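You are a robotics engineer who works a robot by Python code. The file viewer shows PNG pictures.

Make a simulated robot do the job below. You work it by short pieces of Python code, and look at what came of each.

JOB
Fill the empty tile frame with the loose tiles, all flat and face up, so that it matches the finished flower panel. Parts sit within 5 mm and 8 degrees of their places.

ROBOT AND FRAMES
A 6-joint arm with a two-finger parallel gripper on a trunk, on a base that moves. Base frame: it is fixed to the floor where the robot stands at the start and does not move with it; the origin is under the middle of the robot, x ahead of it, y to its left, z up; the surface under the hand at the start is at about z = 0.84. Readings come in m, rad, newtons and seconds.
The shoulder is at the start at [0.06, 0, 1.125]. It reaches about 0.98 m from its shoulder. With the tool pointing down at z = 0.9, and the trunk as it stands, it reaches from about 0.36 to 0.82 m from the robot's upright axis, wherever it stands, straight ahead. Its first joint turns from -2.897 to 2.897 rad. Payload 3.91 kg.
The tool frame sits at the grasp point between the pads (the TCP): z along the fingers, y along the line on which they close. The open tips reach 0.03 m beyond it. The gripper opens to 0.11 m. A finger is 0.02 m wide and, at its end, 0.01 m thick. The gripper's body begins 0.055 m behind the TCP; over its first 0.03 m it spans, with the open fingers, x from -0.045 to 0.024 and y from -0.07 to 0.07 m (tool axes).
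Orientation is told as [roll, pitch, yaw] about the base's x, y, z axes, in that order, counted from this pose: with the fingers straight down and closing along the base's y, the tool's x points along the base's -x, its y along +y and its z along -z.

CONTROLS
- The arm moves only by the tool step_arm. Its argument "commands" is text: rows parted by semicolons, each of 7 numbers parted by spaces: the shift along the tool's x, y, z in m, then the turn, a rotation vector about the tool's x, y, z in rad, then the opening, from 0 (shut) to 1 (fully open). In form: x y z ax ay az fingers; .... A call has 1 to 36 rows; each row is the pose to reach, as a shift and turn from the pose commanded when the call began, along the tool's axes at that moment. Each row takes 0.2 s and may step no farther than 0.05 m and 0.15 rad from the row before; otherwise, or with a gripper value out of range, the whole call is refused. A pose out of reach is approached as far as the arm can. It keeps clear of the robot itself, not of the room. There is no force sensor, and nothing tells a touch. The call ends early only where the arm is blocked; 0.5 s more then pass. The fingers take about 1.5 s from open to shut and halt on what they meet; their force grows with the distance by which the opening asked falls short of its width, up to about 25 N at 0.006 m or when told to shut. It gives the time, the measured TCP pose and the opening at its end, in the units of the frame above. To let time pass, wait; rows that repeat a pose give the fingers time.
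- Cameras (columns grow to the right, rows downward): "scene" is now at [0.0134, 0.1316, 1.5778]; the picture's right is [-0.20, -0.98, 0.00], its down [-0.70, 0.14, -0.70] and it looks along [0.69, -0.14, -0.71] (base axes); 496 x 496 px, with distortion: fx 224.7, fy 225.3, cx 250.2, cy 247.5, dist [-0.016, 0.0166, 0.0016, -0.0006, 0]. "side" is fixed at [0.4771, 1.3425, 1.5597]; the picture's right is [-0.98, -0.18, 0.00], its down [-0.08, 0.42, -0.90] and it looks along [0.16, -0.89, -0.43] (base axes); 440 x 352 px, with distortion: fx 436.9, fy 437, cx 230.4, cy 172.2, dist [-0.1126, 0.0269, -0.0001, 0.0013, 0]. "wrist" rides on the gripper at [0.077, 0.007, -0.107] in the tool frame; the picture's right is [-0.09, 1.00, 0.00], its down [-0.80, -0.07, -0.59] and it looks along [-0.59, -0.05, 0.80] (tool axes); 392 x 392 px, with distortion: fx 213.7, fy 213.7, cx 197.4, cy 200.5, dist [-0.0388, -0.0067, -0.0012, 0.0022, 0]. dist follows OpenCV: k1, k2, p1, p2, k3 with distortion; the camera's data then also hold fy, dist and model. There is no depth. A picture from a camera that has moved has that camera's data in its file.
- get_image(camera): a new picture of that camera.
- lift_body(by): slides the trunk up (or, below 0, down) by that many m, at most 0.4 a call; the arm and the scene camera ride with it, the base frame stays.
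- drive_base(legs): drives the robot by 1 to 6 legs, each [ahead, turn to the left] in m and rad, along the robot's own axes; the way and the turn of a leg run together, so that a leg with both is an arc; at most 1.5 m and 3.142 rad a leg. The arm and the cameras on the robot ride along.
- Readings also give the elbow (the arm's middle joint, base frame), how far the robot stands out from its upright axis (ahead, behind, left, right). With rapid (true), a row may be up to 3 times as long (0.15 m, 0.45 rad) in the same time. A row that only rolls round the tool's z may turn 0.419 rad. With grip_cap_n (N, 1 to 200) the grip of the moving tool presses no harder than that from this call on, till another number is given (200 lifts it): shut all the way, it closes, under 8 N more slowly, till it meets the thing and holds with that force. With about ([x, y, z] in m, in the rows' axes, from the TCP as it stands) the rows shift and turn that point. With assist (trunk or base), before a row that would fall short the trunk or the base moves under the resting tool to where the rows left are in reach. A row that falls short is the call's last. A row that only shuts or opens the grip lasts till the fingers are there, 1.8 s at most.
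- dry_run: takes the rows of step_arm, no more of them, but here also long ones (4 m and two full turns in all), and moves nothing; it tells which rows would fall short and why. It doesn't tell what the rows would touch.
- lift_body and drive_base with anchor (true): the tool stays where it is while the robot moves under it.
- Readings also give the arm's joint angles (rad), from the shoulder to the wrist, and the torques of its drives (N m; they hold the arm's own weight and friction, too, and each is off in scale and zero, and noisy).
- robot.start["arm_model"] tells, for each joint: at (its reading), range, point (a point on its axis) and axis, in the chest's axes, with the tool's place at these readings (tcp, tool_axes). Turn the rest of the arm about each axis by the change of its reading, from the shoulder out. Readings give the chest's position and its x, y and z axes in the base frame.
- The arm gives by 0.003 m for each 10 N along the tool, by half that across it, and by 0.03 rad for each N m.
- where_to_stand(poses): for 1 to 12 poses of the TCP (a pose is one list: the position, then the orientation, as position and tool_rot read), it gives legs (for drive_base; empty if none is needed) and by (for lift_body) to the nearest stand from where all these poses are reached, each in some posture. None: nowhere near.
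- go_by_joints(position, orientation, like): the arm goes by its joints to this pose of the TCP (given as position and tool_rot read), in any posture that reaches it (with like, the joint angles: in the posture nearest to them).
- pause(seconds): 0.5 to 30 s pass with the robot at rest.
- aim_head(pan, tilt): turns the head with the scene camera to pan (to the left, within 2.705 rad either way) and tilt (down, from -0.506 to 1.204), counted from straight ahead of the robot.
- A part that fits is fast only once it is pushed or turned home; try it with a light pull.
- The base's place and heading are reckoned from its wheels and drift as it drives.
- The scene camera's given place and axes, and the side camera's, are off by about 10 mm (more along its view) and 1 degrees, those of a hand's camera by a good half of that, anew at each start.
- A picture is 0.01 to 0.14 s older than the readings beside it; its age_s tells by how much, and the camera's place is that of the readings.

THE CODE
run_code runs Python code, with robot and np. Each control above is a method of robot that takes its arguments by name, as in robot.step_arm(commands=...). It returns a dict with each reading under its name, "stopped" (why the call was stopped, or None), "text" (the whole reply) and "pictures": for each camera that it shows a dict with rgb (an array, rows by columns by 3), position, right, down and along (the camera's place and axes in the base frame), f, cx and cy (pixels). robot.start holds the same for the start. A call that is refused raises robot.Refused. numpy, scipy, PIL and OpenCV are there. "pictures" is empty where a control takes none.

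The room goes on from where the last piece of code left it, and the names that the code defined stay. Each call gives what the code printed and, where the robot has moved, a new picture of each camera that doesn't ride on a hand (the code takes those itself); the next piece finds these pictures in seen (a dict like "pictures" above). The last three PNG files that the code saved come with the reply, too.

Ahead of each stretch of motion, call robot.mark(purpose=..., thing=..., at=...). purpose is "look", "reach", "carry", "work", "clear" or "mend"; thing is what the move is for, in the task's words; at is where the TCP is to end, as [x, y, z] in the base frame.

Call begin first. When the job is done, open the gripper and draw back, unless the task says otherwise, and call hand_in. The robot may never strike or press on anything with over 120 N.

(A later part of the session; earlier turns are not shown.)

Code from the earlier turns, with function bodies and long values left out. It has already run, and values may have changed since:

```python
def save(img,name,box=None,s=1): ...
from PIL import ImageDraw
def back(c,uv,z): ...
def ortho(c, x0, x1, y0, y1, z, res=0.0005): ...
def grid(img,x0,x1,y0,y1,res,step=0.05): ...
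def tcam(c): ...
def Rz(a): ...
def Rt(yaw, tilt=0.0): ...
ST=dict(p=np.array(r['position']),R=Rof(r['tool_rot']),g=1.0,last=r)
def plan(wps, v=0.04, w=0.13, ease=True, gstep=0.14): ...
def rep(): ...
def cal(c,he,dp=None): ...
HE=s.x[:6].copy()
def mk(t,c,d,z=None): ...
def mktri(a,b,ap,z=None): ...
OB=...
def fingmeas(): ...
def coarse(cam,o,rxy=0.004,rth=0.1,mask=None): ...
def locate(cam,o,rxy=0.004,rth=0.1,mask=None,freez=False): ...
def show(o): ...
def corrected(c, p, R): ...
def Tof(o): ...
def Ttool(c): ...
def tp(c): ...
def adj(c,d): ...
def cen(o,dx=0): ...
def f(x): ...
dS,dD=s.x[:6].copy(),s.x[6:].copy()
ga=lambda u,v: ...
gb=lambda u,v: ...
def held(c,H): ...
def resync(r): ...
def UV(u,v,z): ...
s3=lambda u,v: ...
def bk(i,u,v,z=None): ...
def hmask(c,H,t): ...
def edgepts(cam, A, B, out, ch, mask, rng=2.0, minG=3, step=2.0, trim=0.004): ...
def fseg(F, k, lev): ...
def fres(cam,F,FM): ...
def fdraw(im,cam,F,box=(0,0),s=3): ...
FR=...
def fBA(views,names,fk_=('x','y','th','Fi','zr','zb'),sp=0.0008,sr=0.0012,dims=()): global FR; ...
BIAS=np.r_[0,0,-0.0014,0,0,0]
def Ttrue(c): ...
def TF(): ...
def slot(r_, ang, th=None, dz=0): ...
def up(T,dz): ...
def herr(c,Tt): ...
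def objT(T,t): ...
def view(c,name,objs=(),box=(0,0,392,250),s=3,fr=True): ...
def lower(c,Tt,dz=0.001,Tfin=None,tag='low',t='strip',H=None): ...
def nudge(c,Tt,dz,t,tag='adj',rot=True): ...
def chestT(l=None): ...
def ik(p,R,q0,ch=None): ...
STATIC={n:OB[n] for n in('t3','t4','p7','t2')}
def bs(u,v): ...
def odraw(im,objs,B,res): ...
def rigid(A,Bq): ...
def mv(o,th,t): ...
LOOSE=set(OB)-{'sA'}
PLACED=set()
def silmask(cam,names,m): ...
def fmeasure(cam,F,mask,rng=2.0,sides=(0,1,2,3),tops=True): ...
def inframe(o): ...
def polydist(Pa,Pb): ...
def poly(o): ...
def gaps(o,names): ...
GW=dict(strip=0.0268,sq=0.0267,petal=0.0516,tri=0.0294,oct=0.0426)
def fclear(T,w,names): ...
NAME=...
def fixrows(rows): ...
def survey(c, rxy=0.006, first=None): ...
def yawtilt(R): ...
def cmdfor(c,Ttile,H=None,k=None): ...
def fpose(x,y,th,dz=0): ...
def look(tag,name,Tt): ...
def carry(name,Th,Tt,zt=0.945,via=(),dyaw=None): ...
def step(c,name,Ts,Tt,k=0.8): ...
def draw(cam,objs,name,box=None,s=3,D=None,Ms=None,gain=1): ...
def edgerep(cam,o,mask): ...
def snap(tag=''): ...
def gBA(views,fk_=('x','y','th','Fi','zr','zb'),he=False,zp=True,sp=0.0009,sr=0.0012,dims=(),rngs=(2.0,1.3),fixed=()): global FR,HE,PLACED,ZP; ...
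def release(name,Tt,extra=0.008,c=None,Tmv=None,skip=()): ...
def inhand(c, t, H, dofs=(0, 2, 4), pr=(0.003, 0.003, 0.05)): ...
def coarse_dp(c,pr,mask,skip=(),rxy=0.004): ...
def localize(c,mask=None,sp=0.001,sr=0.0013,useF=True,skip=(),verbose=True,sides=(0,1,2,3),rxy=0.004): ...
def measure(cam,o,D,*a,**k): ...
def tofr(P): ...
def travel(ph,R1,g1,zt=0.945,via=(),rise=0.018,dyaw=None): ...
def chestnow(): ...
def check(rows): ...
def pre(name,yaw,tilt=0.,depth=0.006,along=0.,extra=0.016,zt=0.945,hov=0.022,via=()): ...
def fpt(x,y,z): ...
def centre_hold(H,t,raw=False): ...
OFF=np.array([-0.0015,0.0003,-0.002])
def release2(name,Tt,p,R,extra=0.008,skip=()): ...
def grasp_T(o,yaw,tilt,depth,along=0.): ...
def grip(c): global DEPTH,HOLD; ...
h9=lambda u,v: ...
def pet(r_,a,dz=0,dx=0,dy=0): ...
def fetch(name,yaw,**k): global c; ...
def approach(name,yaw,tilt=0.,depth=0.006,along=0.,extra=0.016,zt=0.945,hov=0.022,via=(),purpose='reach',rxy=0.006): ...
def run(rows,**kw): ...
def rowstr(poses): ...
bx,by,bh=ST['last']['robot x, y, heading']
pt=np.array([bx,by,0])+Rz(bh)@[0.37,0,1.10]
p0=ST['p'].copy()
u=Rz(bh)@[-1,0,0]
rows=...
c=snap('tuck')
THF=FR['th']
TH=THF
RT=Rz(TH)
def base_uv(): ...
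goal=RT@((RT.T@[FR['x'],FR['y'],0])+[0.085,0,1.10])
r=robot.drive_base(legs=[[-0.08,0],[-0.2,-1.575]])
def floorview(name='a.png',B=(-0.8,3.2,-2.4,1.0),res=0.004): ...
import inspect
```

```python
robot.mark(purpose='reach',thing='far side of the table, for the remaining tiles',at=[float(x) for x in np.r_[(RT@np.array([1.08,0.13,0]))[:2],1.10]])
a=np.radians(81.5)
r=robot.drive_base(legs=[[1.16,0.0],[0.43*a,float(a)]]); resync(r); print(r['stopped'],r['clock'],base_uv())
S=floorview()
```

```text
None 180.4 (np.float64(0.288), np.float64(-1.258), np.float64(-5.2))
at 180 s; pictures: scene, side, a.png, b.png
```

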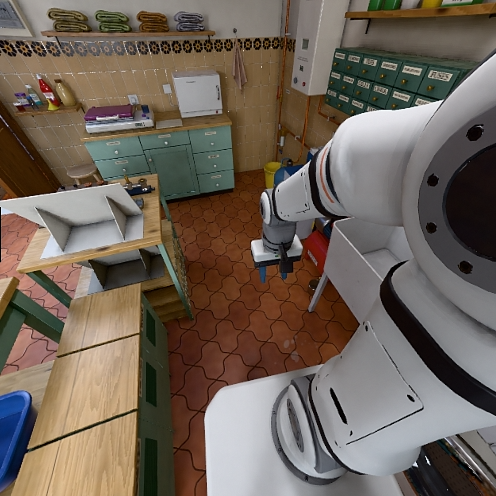

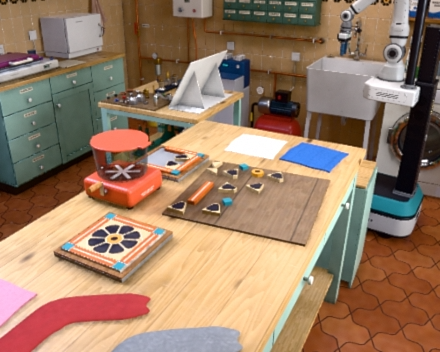

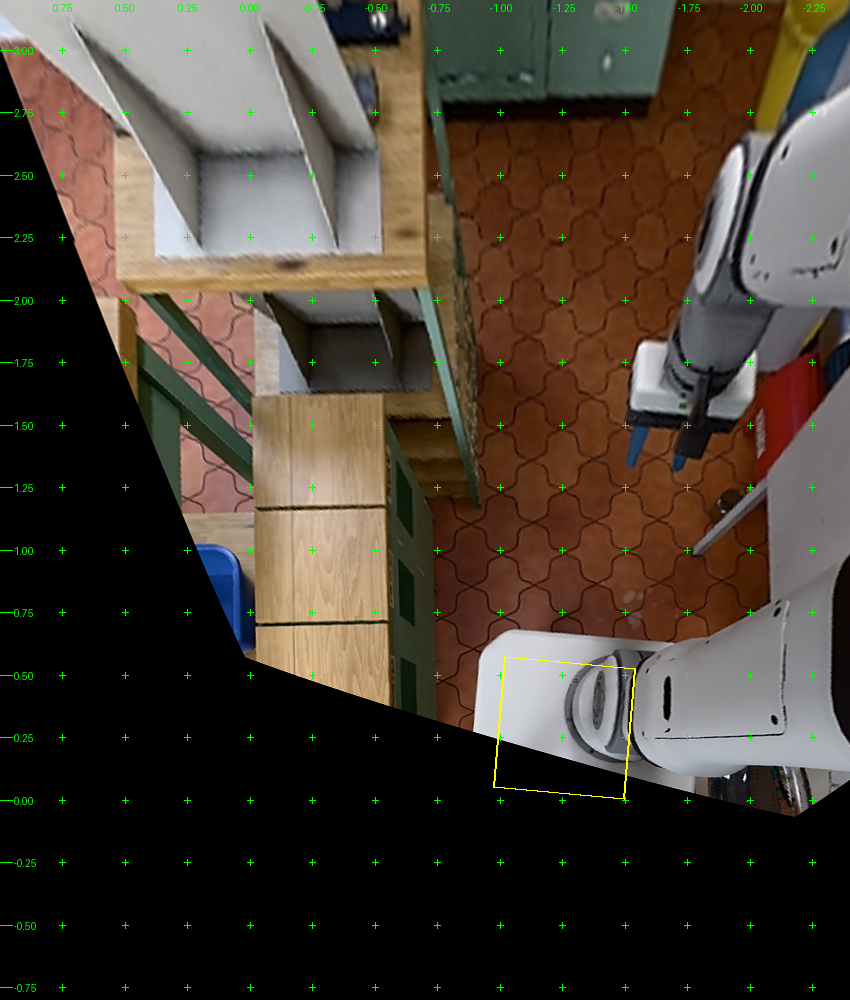

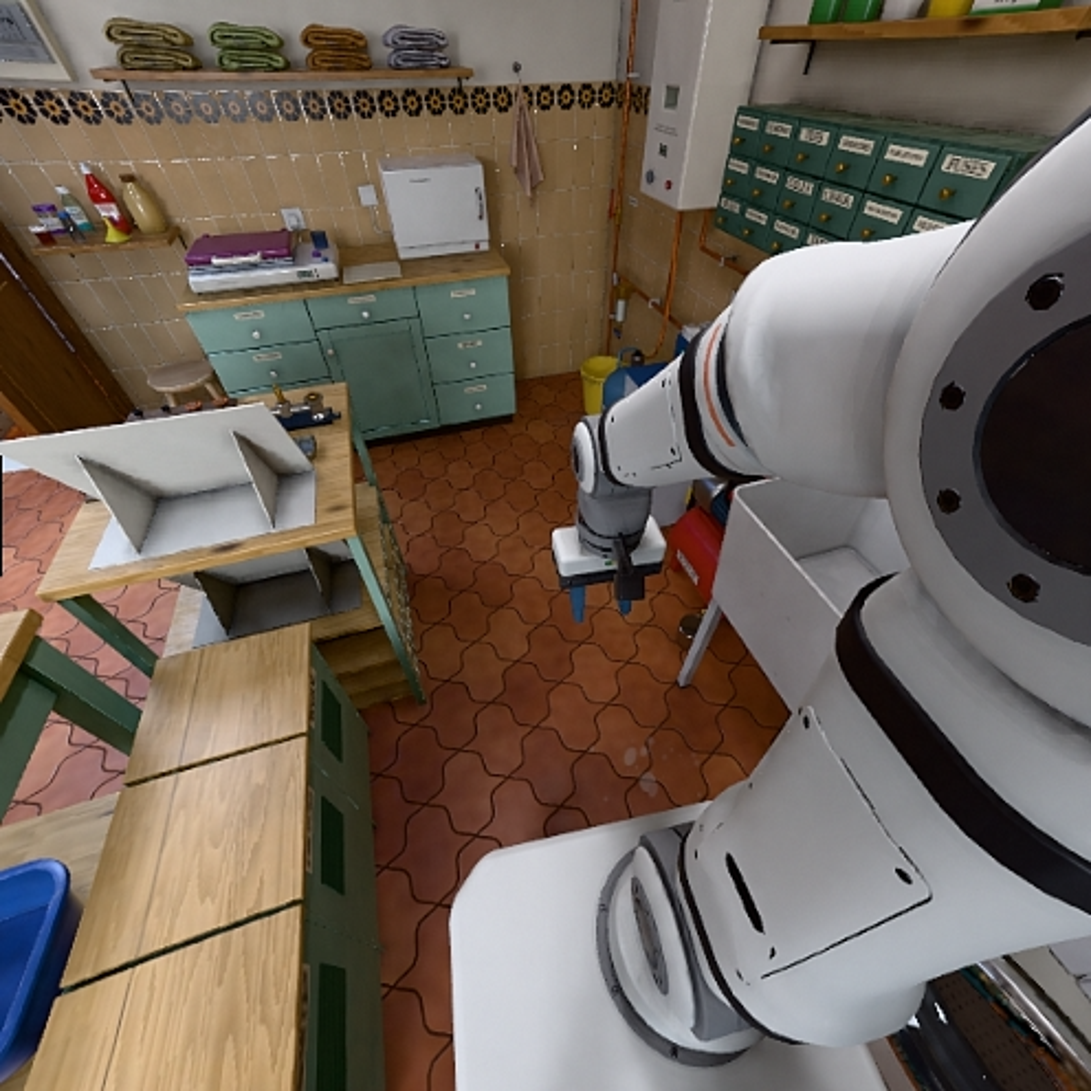

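```python
def uvz(S,px,z):
    p=back(S,np.array([px],float)/2.2,z)
    p=np.array(p).reshape(-1,3)[0]
    return np.round(np.r_[(RT.T@p)[:2],z],3)
print('foot',uvz(S,(422,701),0))
for z in (0.70,0.75,0.8,0.84):
    print(z,[uvz(S,p,z)[:2] for p in [(357,535),(346,382),(38,597),(355,541)]])
print('main table corner',uvz(S,(30,609),0.838),uvz(S,(42,617),0.838))
print('green cab',uvz(S,(515,420),0),uvz(S,(368,445),0),'sink',uvz(S,(683,685),0))
print('cam',RT.T@S['position'])
```

```text
foot [ 1.178 -0.913  0.   ]
0.7 [array([ 1.283, -0.902]), array([ 2.076, -0.879]), array([ 1.29, -0.22]), array([ 1.264, -0.897])]
0.75 [array([ 1.229, -0.916]), array([ 1.976, -0.894]), array([ 1.235, -0.272]), array([ 1.21 , -0.911])]
0.8 [array([ 1.174, -0.929]), array([ 1.876, -0.908]), array([ 1.18 , -0.324]), array([ 1.156, -0.924])]
0.84 [array([ 1.13 , -0.939]), array([ 1.796, -0.92 ]), array([ 1.135, -0.366]), array([ 1.113, -0.935])]
main table corner [ 1.11  -0.362  0.838] [ 1.083 -0.389  0.838]
green cab [ 2.739 -1.605  0.   ] [ 2.737 -0.788  0.   ] sink [ 0.983 -1.782  0.   ]
cam [ 0.32874671 -1.13250581  1.57175671]
at 180 s; pictures: none, as the robot has not moved
```

```python
r=robot.drive_base(legs=[[1.5,0.075],[0.14,0.0],[0.66,1.55]]); resync(r); print(r['stopped'],r['clock'],base_uv())
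S=floorview(B=(0.6,3.4,-1.6,1.6))
```

```text
None 195.7 (np.float64(2.333), np.float64(-0.96), np.float64(88.3))
at 196 s; pictures: scene, side, a.png, b.png
```

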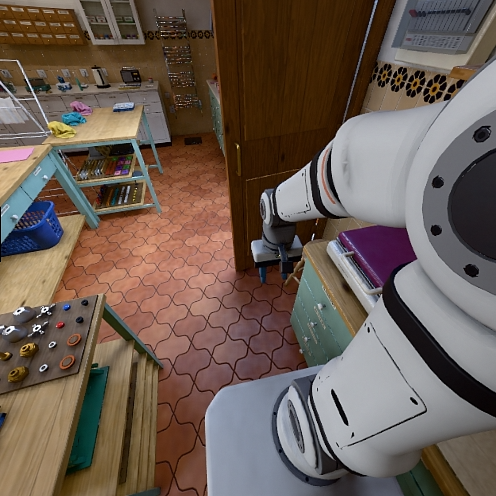

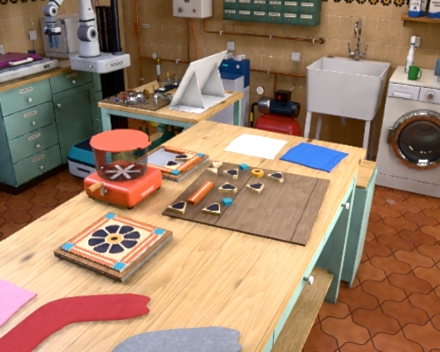

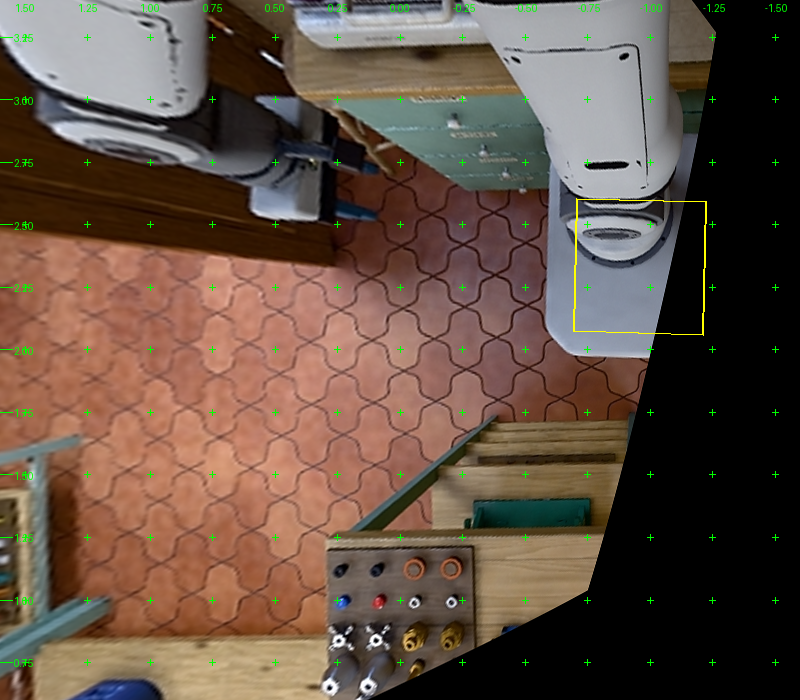

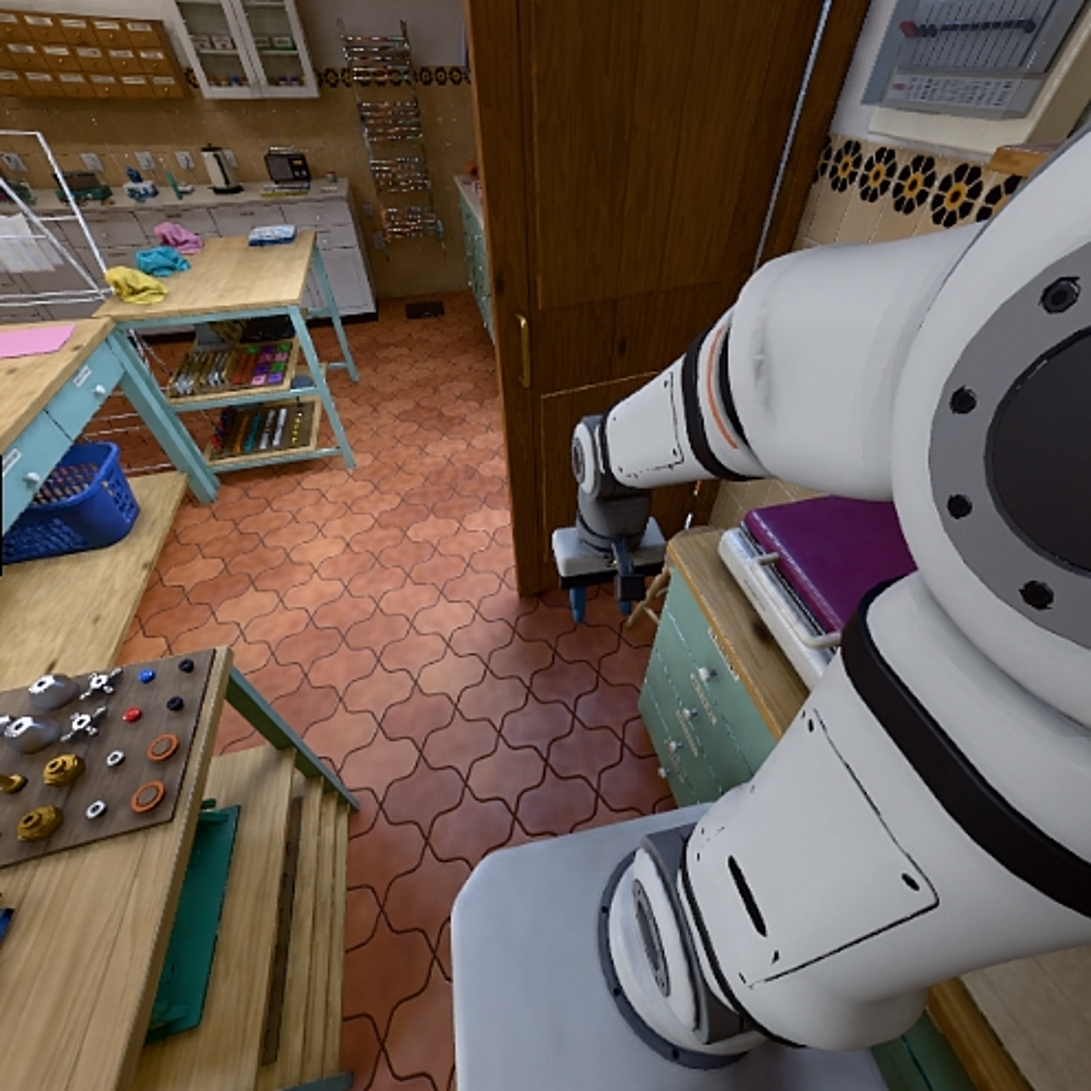

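```python
print('cam',RT.T@S['position'], base_uv())
print('cab floor',uvz(S,(640,708),0),uvz(S,(678,806),0), 'z.08',uvz(S,(640,708),0.08),uvz(S,(678,806),0.08))
for z in (0.80,0.85,0.9):
    print(z,'cab top',uvz(S,(668,545),z),uvz(S,(778,738),z),uvz(S,(930,990),z),uvz(S,(1005,1088),z))
print('door',uvz(S,(519,596),0),uvz(S,(560,590),0))
print('T2 foot',uvz(S,(357,808),0),'top',uvz(S,(230,647),0.8),uvz(S,(135,1088),0.8))
print('main leg',uvz(S,(212,503),0),uvz(S,(217,490),0),'top',uvz(S,(112,319),0.838),uvz(S,(0,435),0.838))
for z in (0.15,0.2,0.25): print('shelf',z,uvz(S,(187,478),z),uvz(S,(118,665),z))
print('T3 foot',uvz(S,(351,468),0))
save(S['rgb'],'b.png',(290,220,496,496),4)
```

```text
cam [ 2.20641021 -0.92713483  1.57175671] (np.float64(2.333), np.float64(-0.96), np.float64(88.3))
cab floor [ 2.646 -0.283  0.   ] [ 2.651 -0.59   0.   ] z.08 [ 2.623 -0.315  0.08 ] [ 2.629 -0.607  0.08 ]
0.8 cab top [ 2.605 -0.281  0.8  ] [ 2.615 -0.706  0.8  ] [ 2.63  -1.003  0.8  ] [ 2.648 -1.077  0.8  ]
0.85 cab top [ 2.579 -0.323  0.85 ] [ 2.589 -0.721  0.85 ] [ 2.603 -0.998  0.85 ] [ 2.62  -1.067  0.85 ]
0.9 cab top [ 2.553 -0.365  0.9  ] [ 2.562 -0.735  0.9  ] [ 2.575 -0.993  0.9  ] [ 2.591 -1.058  0.9  ]
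door [2.338 0.266 0.   ] [2.503 0.258 0.   ]
T2 foot [ 1.737 -0.383  0.   ] top [ 1.741 -0.334  0.8  ] [ 1.765 -0.877  0.8  ]
main leg [1.006 1.151 0.   ] [1.008 1.249 0.   ] top [1.062 1.2   0.838] [1.055 0.454 0.838]
shelf 0.15 [0.969 1.164 0.15 ] [1.01 0.18 0.15]
shelf 0.2 [1.012 1.091 0.2  ] [1.052 0.141 0.2  ]
shelf 0.25 [1.056 1.017 0.25 ] [1.094 0.102 0.25 ]
T3 foot [1.645 1.271 0.   ]
at 196 s; pictures: b.png
```

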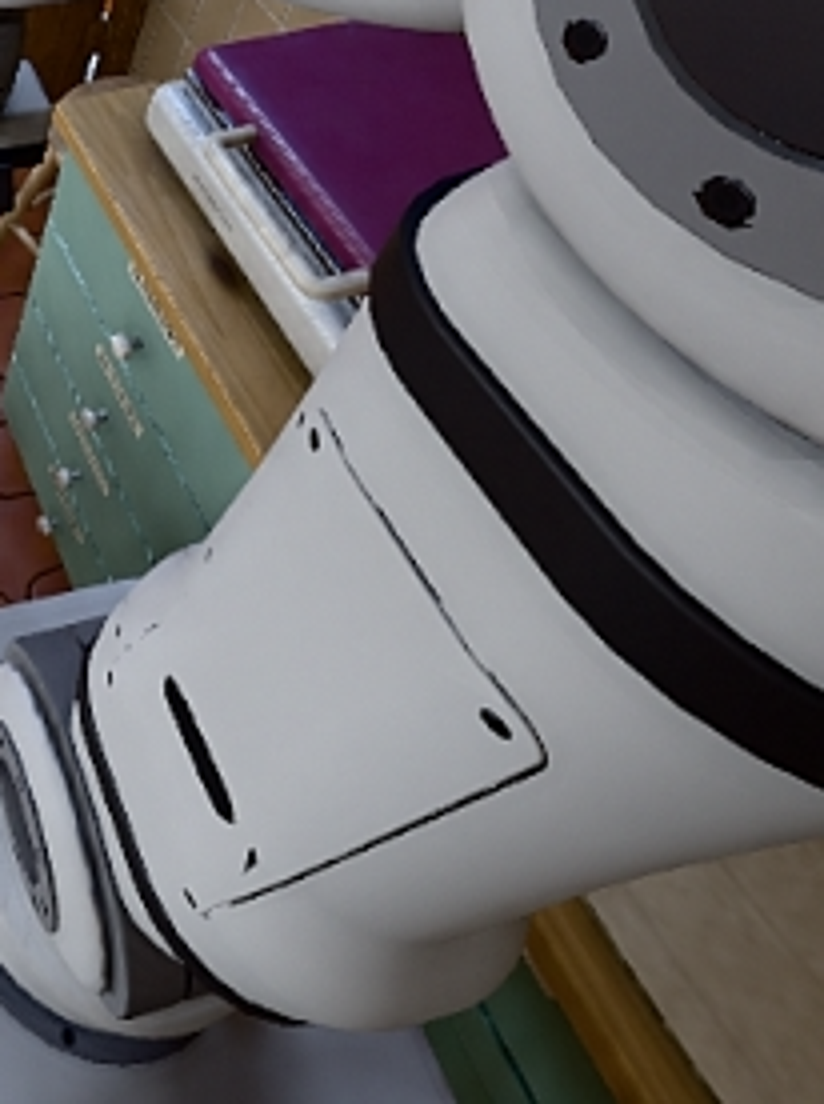

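```python
a1=np.radians(22); a2=np.radians(71.5)
r=robot.drive_base(legs=[[0.9*a1,float(a1)],[0.48,0.0],[0.55*a2,float(a2)]]); resync(r); print(r['stopped'],r['clock'],base_uv())
S=floorview(B=(0.2,2.4,-0.8,1.4),res=0.0025)
```

```text
None 206.0 (np.float64(1.624), np.float64(0.18), np.float64(182.5))
at 206 s; pictures: scene, side, a.png, b.png
```

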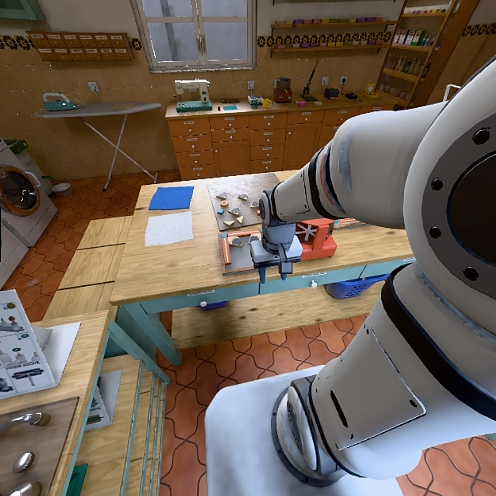

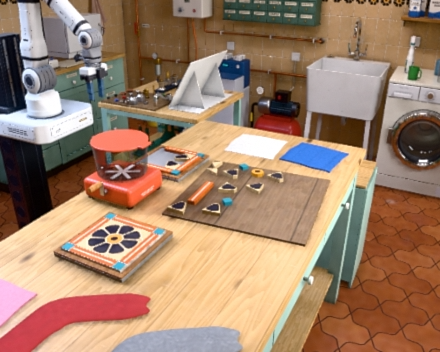

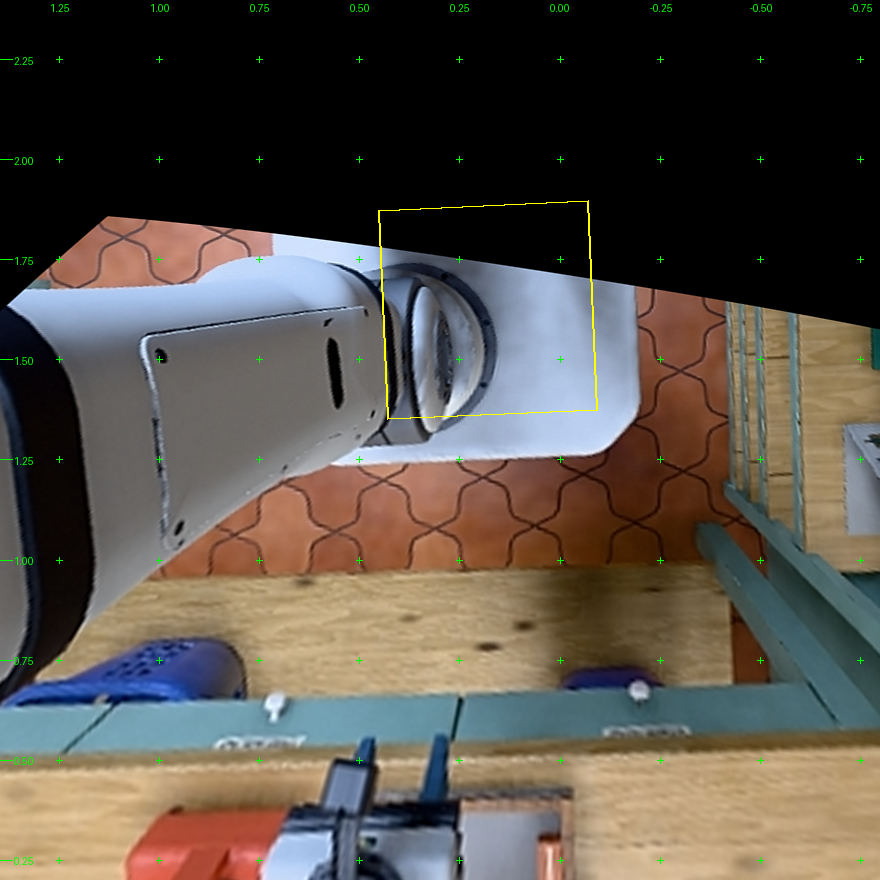

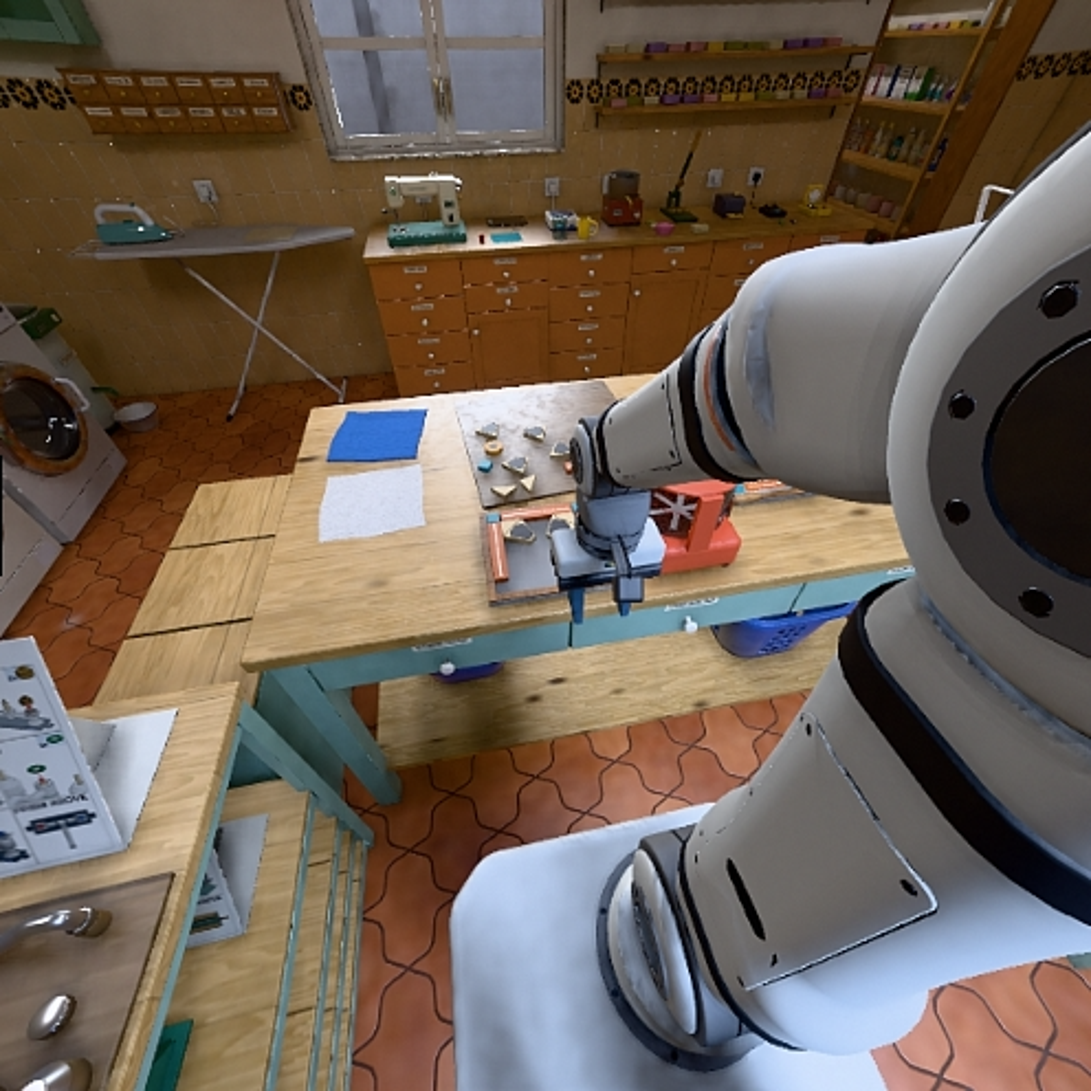

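```python
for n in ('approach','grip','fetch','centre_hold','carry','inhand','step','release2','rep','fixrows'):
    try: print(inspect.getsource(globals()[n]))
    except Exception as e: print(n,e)
print(FR); print(list(STATIC.keys())); print(OB); print(NAME); print(GW); print(LOOSE,PLACED); print(BIAS,OFF)
```

```text
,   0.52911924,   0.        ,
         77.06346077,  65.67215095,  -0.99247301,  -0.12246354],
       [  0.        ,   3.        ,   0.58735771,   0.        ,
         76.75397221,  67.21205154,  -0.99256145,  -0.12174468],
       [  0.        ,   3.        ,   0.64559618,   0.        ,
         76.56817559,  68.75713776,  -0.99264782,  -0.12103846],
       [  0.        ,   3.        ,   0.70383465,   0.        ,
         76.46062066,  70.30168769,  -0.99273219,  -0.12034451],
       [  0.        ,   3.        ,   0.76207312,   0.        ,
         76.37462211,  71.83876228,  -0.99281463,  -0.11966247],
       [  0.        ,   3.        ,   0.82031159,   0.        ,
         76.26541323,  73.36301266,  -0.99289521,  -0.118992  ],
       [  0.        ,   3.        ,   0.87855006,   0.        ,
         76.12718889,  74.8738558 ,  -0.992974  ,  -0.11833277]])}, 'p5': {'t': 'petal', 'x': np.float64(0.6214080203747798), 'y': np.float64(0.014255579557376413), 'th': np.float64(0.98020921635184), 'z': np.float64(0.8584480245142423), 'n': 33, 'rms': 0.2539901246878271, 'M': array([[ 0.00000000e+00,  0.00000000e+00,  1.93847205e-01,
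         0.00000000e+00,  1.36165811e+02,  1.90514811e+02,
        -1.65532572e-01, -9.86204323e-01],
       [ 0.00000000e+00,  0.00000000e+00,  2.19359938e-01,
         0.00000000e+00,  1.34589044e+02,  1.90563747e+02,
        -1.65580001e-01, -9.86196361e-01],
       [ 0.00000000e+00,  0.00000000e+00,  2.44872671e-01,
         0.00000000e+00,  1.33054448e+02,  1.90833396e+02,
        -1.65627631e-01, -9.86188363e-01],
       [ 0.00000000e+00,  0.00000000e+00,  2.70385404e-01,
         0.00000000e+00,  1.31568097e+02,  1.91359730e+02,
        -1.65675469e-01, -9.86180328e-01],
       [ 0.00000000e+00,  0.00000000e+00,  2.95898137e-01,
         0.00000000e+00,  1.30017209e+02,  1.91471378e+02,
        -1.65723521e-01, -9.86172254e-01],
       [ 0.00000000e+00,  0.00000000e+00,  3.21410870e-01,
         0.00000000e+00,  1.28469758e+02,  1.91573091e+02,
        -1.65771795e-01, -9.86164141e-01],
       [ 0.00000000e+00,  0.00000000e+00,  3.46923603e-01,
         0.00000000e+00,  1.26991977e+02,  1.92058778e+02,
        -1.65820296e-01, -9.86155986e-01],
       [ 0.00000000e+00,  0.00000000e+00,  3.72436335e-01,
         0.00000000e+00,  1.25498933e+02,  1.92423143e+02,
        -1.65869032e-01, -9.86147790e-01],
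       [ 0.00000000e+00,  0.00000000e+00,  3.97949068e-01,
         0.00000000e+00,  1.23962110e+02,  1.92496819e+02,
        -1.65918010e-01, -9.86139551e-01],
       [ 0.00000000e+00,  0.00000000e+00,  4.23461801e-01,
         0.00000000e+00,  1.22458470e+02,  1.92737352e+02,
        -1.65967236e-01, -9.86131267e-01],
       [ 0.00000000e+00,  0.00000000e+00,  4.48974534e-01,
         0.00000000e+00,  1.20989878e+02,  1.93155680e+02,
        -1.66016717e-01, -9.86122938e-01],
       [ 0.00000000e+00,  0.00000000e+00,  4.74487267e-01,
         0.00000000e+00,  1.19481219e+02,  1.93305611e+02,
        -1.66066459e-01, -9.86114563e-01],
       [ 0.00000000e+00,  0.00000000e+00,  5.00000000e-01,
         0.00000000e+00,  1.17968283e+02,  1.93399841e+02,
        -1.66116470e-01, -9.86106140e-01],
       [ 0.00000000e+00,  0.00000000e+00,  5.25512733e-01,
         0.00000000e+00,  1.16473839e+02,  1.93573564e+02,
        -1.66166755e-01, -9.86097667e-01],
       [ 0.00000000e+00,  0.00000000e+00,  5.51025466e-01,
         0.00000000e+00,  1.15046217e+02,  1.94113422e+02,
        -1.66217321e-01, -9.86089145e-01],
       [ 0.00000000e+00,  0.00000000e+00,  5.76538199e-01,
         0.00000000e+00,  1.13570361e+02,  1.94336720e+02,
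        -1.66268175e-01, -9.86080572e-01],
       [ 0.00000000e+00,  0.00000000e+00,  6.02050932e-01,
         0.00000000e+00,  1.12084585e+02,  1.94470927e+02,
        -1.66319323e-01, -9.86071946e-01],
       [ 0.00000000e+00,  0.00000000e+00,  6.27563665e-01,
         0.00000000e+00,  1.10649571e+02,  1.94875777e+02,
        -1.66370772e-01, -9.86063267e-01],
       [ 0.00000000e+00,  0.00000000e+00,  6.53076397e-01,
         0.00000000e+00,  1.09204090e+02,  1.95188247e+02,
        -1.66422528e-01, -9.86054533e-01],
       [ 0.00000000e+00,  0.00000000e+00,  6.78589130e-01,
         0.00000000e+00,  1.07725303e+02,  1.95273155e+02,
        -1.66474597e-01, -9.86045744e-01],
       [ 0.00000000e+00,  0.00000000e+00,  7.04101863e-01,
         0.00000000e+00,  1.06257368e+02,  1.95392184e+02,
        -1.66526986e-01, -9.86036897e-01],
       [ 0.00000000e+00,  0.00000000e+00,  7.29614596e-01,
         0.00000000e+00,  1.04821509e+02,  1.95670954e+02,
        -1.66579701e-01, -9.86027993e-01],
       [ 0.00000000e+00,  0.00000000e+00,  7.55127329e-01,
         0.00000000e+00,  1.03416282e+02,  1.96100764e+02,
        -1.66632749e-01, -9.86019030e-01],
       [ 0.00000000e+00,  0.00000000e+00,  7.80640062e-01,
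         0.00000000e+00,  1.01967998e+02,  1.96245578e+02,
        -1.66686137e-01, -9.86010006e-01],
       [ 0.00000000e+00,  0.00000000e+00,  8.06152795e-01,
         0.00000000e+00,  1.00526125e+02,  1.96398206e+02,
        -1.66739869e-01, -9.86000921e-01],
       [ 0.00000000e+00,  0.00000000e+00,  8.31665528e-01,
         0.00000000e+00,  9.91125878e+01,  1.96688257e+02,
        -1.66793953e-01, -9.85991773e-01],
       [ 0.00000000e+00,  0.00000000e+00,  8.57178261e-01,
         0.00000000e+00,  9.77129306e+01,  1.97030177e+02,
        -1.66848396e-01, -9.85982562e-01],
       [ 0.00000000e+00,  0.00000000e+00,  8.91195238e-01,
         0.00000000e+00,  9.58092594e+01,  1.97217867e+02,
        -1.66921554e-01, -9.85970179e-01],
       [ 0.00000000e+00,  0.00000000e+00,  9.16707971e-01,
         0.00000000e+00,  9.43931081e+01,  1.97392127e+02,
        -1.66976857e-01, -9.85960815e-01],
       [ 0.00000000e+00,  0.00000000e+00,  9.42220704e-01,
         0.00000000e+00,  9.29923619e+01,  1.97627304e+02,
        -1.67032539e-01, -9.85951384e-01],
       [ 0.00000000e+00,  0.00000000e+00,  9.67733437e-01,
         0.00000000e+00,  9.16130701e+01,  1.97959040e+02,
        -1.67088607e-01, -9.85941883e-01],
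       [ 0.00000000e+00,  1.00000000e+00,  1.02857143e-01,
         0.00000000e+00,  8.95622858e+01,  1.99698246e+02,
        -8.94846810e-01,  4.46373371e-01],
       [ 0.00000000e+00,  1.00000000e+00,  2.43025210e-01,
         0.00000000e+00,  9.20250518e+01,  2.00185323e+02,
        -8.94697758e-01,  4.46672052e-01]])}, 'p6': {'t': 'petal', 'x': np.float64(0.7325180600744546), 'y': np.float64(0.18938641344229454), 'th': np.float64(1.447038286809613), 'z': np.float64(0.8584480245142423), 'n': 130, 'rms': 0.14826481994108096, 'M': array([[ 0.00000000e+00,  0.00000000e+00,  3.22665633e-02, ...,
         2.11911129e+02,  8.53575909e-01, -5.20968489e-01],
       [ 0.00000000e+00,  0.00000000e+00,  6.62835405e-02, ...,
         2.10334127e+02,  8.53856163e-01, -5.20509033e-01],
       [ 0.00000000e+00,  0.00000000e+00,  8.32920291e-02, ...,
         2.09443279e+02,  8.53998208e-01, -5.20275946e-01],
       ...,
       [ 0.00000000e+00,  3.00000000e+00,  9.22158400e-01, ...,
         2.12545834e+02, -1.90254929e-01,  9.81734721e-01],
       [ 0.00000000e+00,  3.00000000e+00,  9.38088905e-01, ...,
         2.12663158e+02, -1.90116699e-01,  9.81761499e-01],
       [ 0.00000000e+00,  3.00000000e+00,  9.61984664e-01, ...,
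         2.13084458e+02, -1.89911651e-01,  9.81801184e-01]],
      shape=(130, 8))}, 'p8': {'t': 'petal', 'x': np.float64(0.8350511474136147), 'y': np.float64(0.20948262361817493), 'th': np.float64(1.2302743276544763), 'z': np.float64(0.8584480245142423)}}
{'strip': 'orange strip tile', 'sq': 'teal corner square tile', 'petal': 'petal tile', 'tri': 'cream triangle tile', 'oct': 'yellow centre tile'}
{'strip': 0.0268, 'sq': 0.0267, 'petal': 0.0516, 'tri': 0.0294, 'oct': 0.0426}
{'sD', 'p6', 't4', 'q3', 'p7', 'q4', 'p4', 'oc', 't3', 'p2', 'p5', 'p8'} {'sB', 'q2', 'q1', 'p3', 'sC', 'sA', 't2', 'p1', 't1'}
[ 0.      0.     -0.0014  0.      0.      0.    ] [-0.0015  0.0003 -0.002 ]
at 206 s; pictures: none, as the robot has not moved
```

```python
print({k:(v if np.isscalar(v) else '..') for k,v in FR.items()}); print(list(STATIC.keys()))
```

```text
{'x': np.float64(0.9880485305627337), 'y': np.float64(-0.13400298610982125), 'th': np.float64(-0.26680235440080124), 'Fi': np.float64(0.10421630929543074), 'Fo': 0.118, 'zr': np.float64(0.8558045736158147), 'zb': np.float64(0.8505008922102445)}
['t3', 't4', 'p7', 'sA', 'q1', 'q2', 'sC', 'sB', 't1', 't2', 'p3', 'p1']
at 206 s; pictures: none, as the robot has not moved
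```

```python
c=snap('arrive'); save(c['rgb'],'a.png',None,2.5)
B=(0.3,1.3,-0.35,0.65)
grid(ortho(tcam(S),*B,0.8584,0.001),*B,0.001,0.05).save('b.png')
cam=cal(c,HE,BIAS)
grid(ortho(tcam(cam),*B,0.8584,0.001),*B,0.001,0.05).save('c.png')
```

```text
at 206 s; pictures: a.png, b.png, c.png
```

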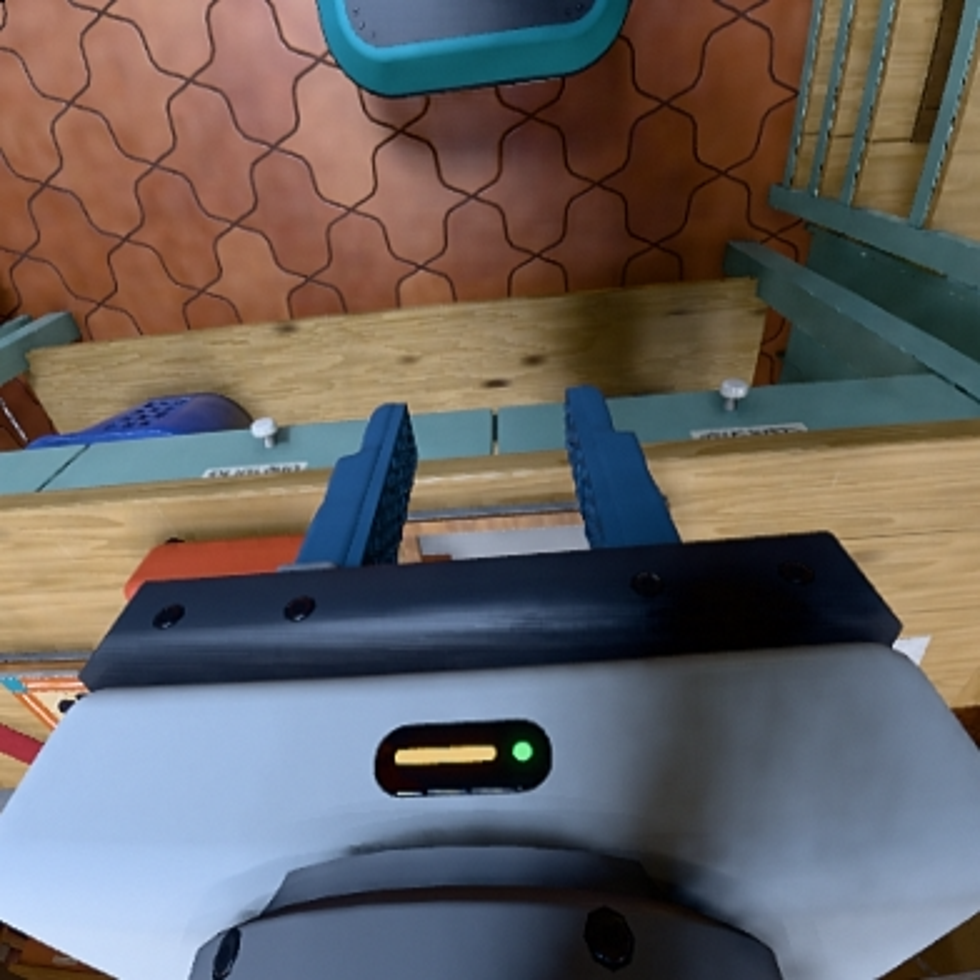

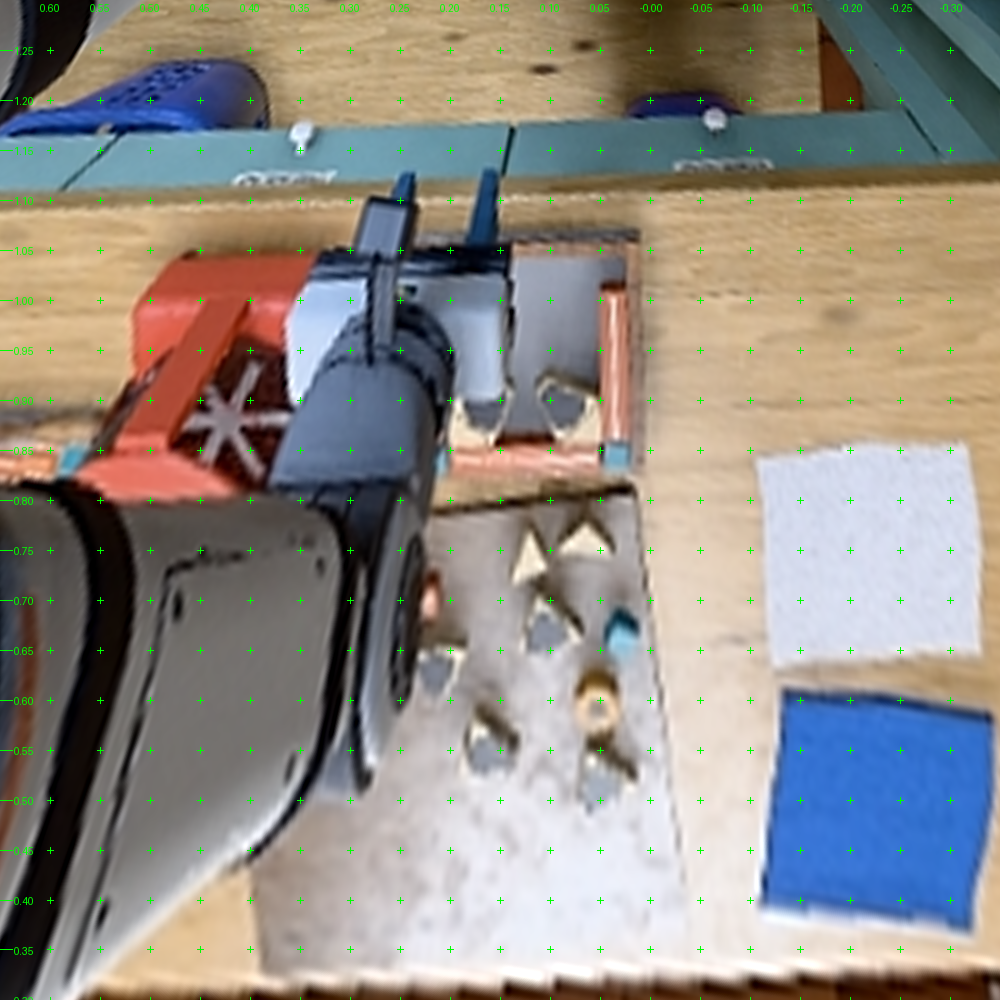

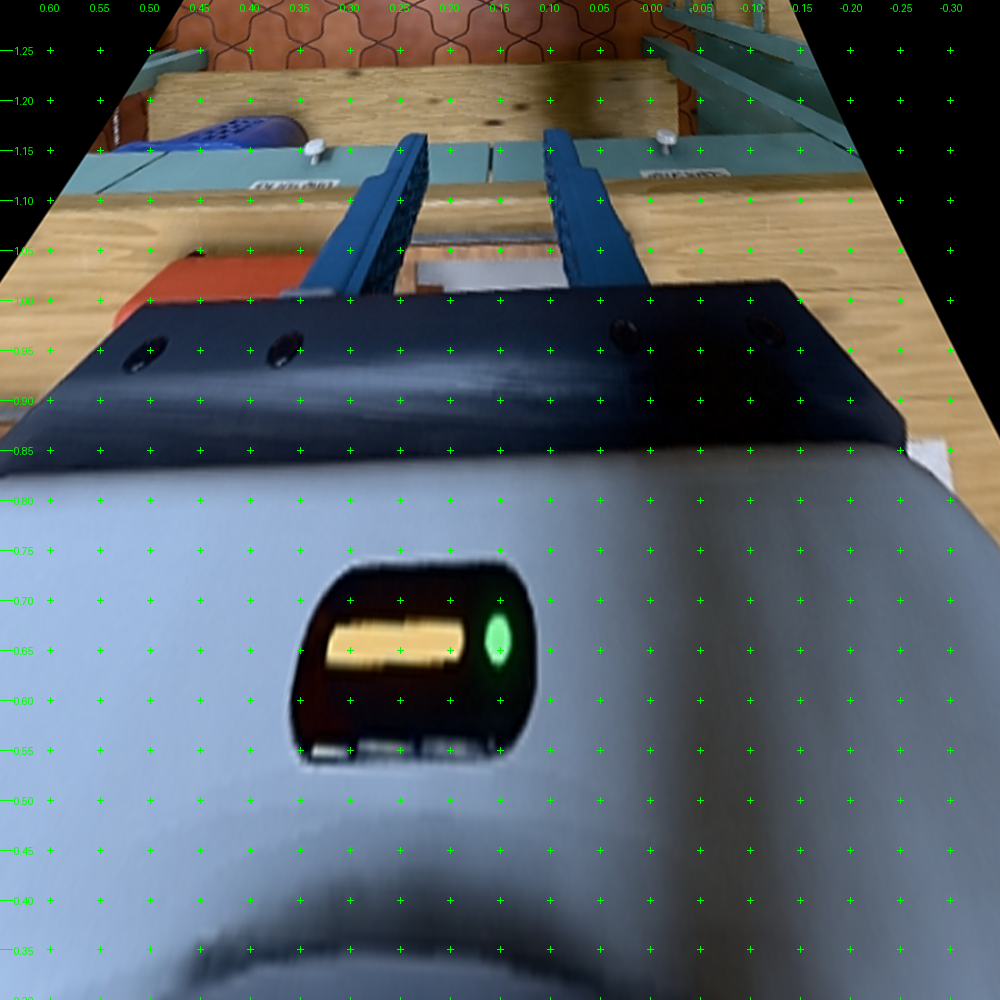

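```python
r=robot.drive_base(legs=[[0.227,0.0]]); resync(r); print(r['stopped'],r['clock'],base_uv())
S=floorview(B=(0.2,2.4,-0.8,1.4),res=0.0025)
c=snap('standA'); save(c['rgb'],'a.png',None,2.5)
B=(0.4,1.25,-0.15,0.6)
grid(ortho(tcam(S),*B,0.8584,0.0008),*B,0.0008,0.05).save('b.png')
cam=cal(c,HE,BIAS); B=(0.75,1.25,-0.15,0.45)
grid(ortho(tcam(cam),*B,0.8558,0.0006),*B,0.0006,0.05).save('c.png')
```

```text
None 208.2 (np.float64(1.406), np.float64(0.169), np.float64(182.8))
at 208 s; pictures: scene, side, a.png, b.png, c.png
```

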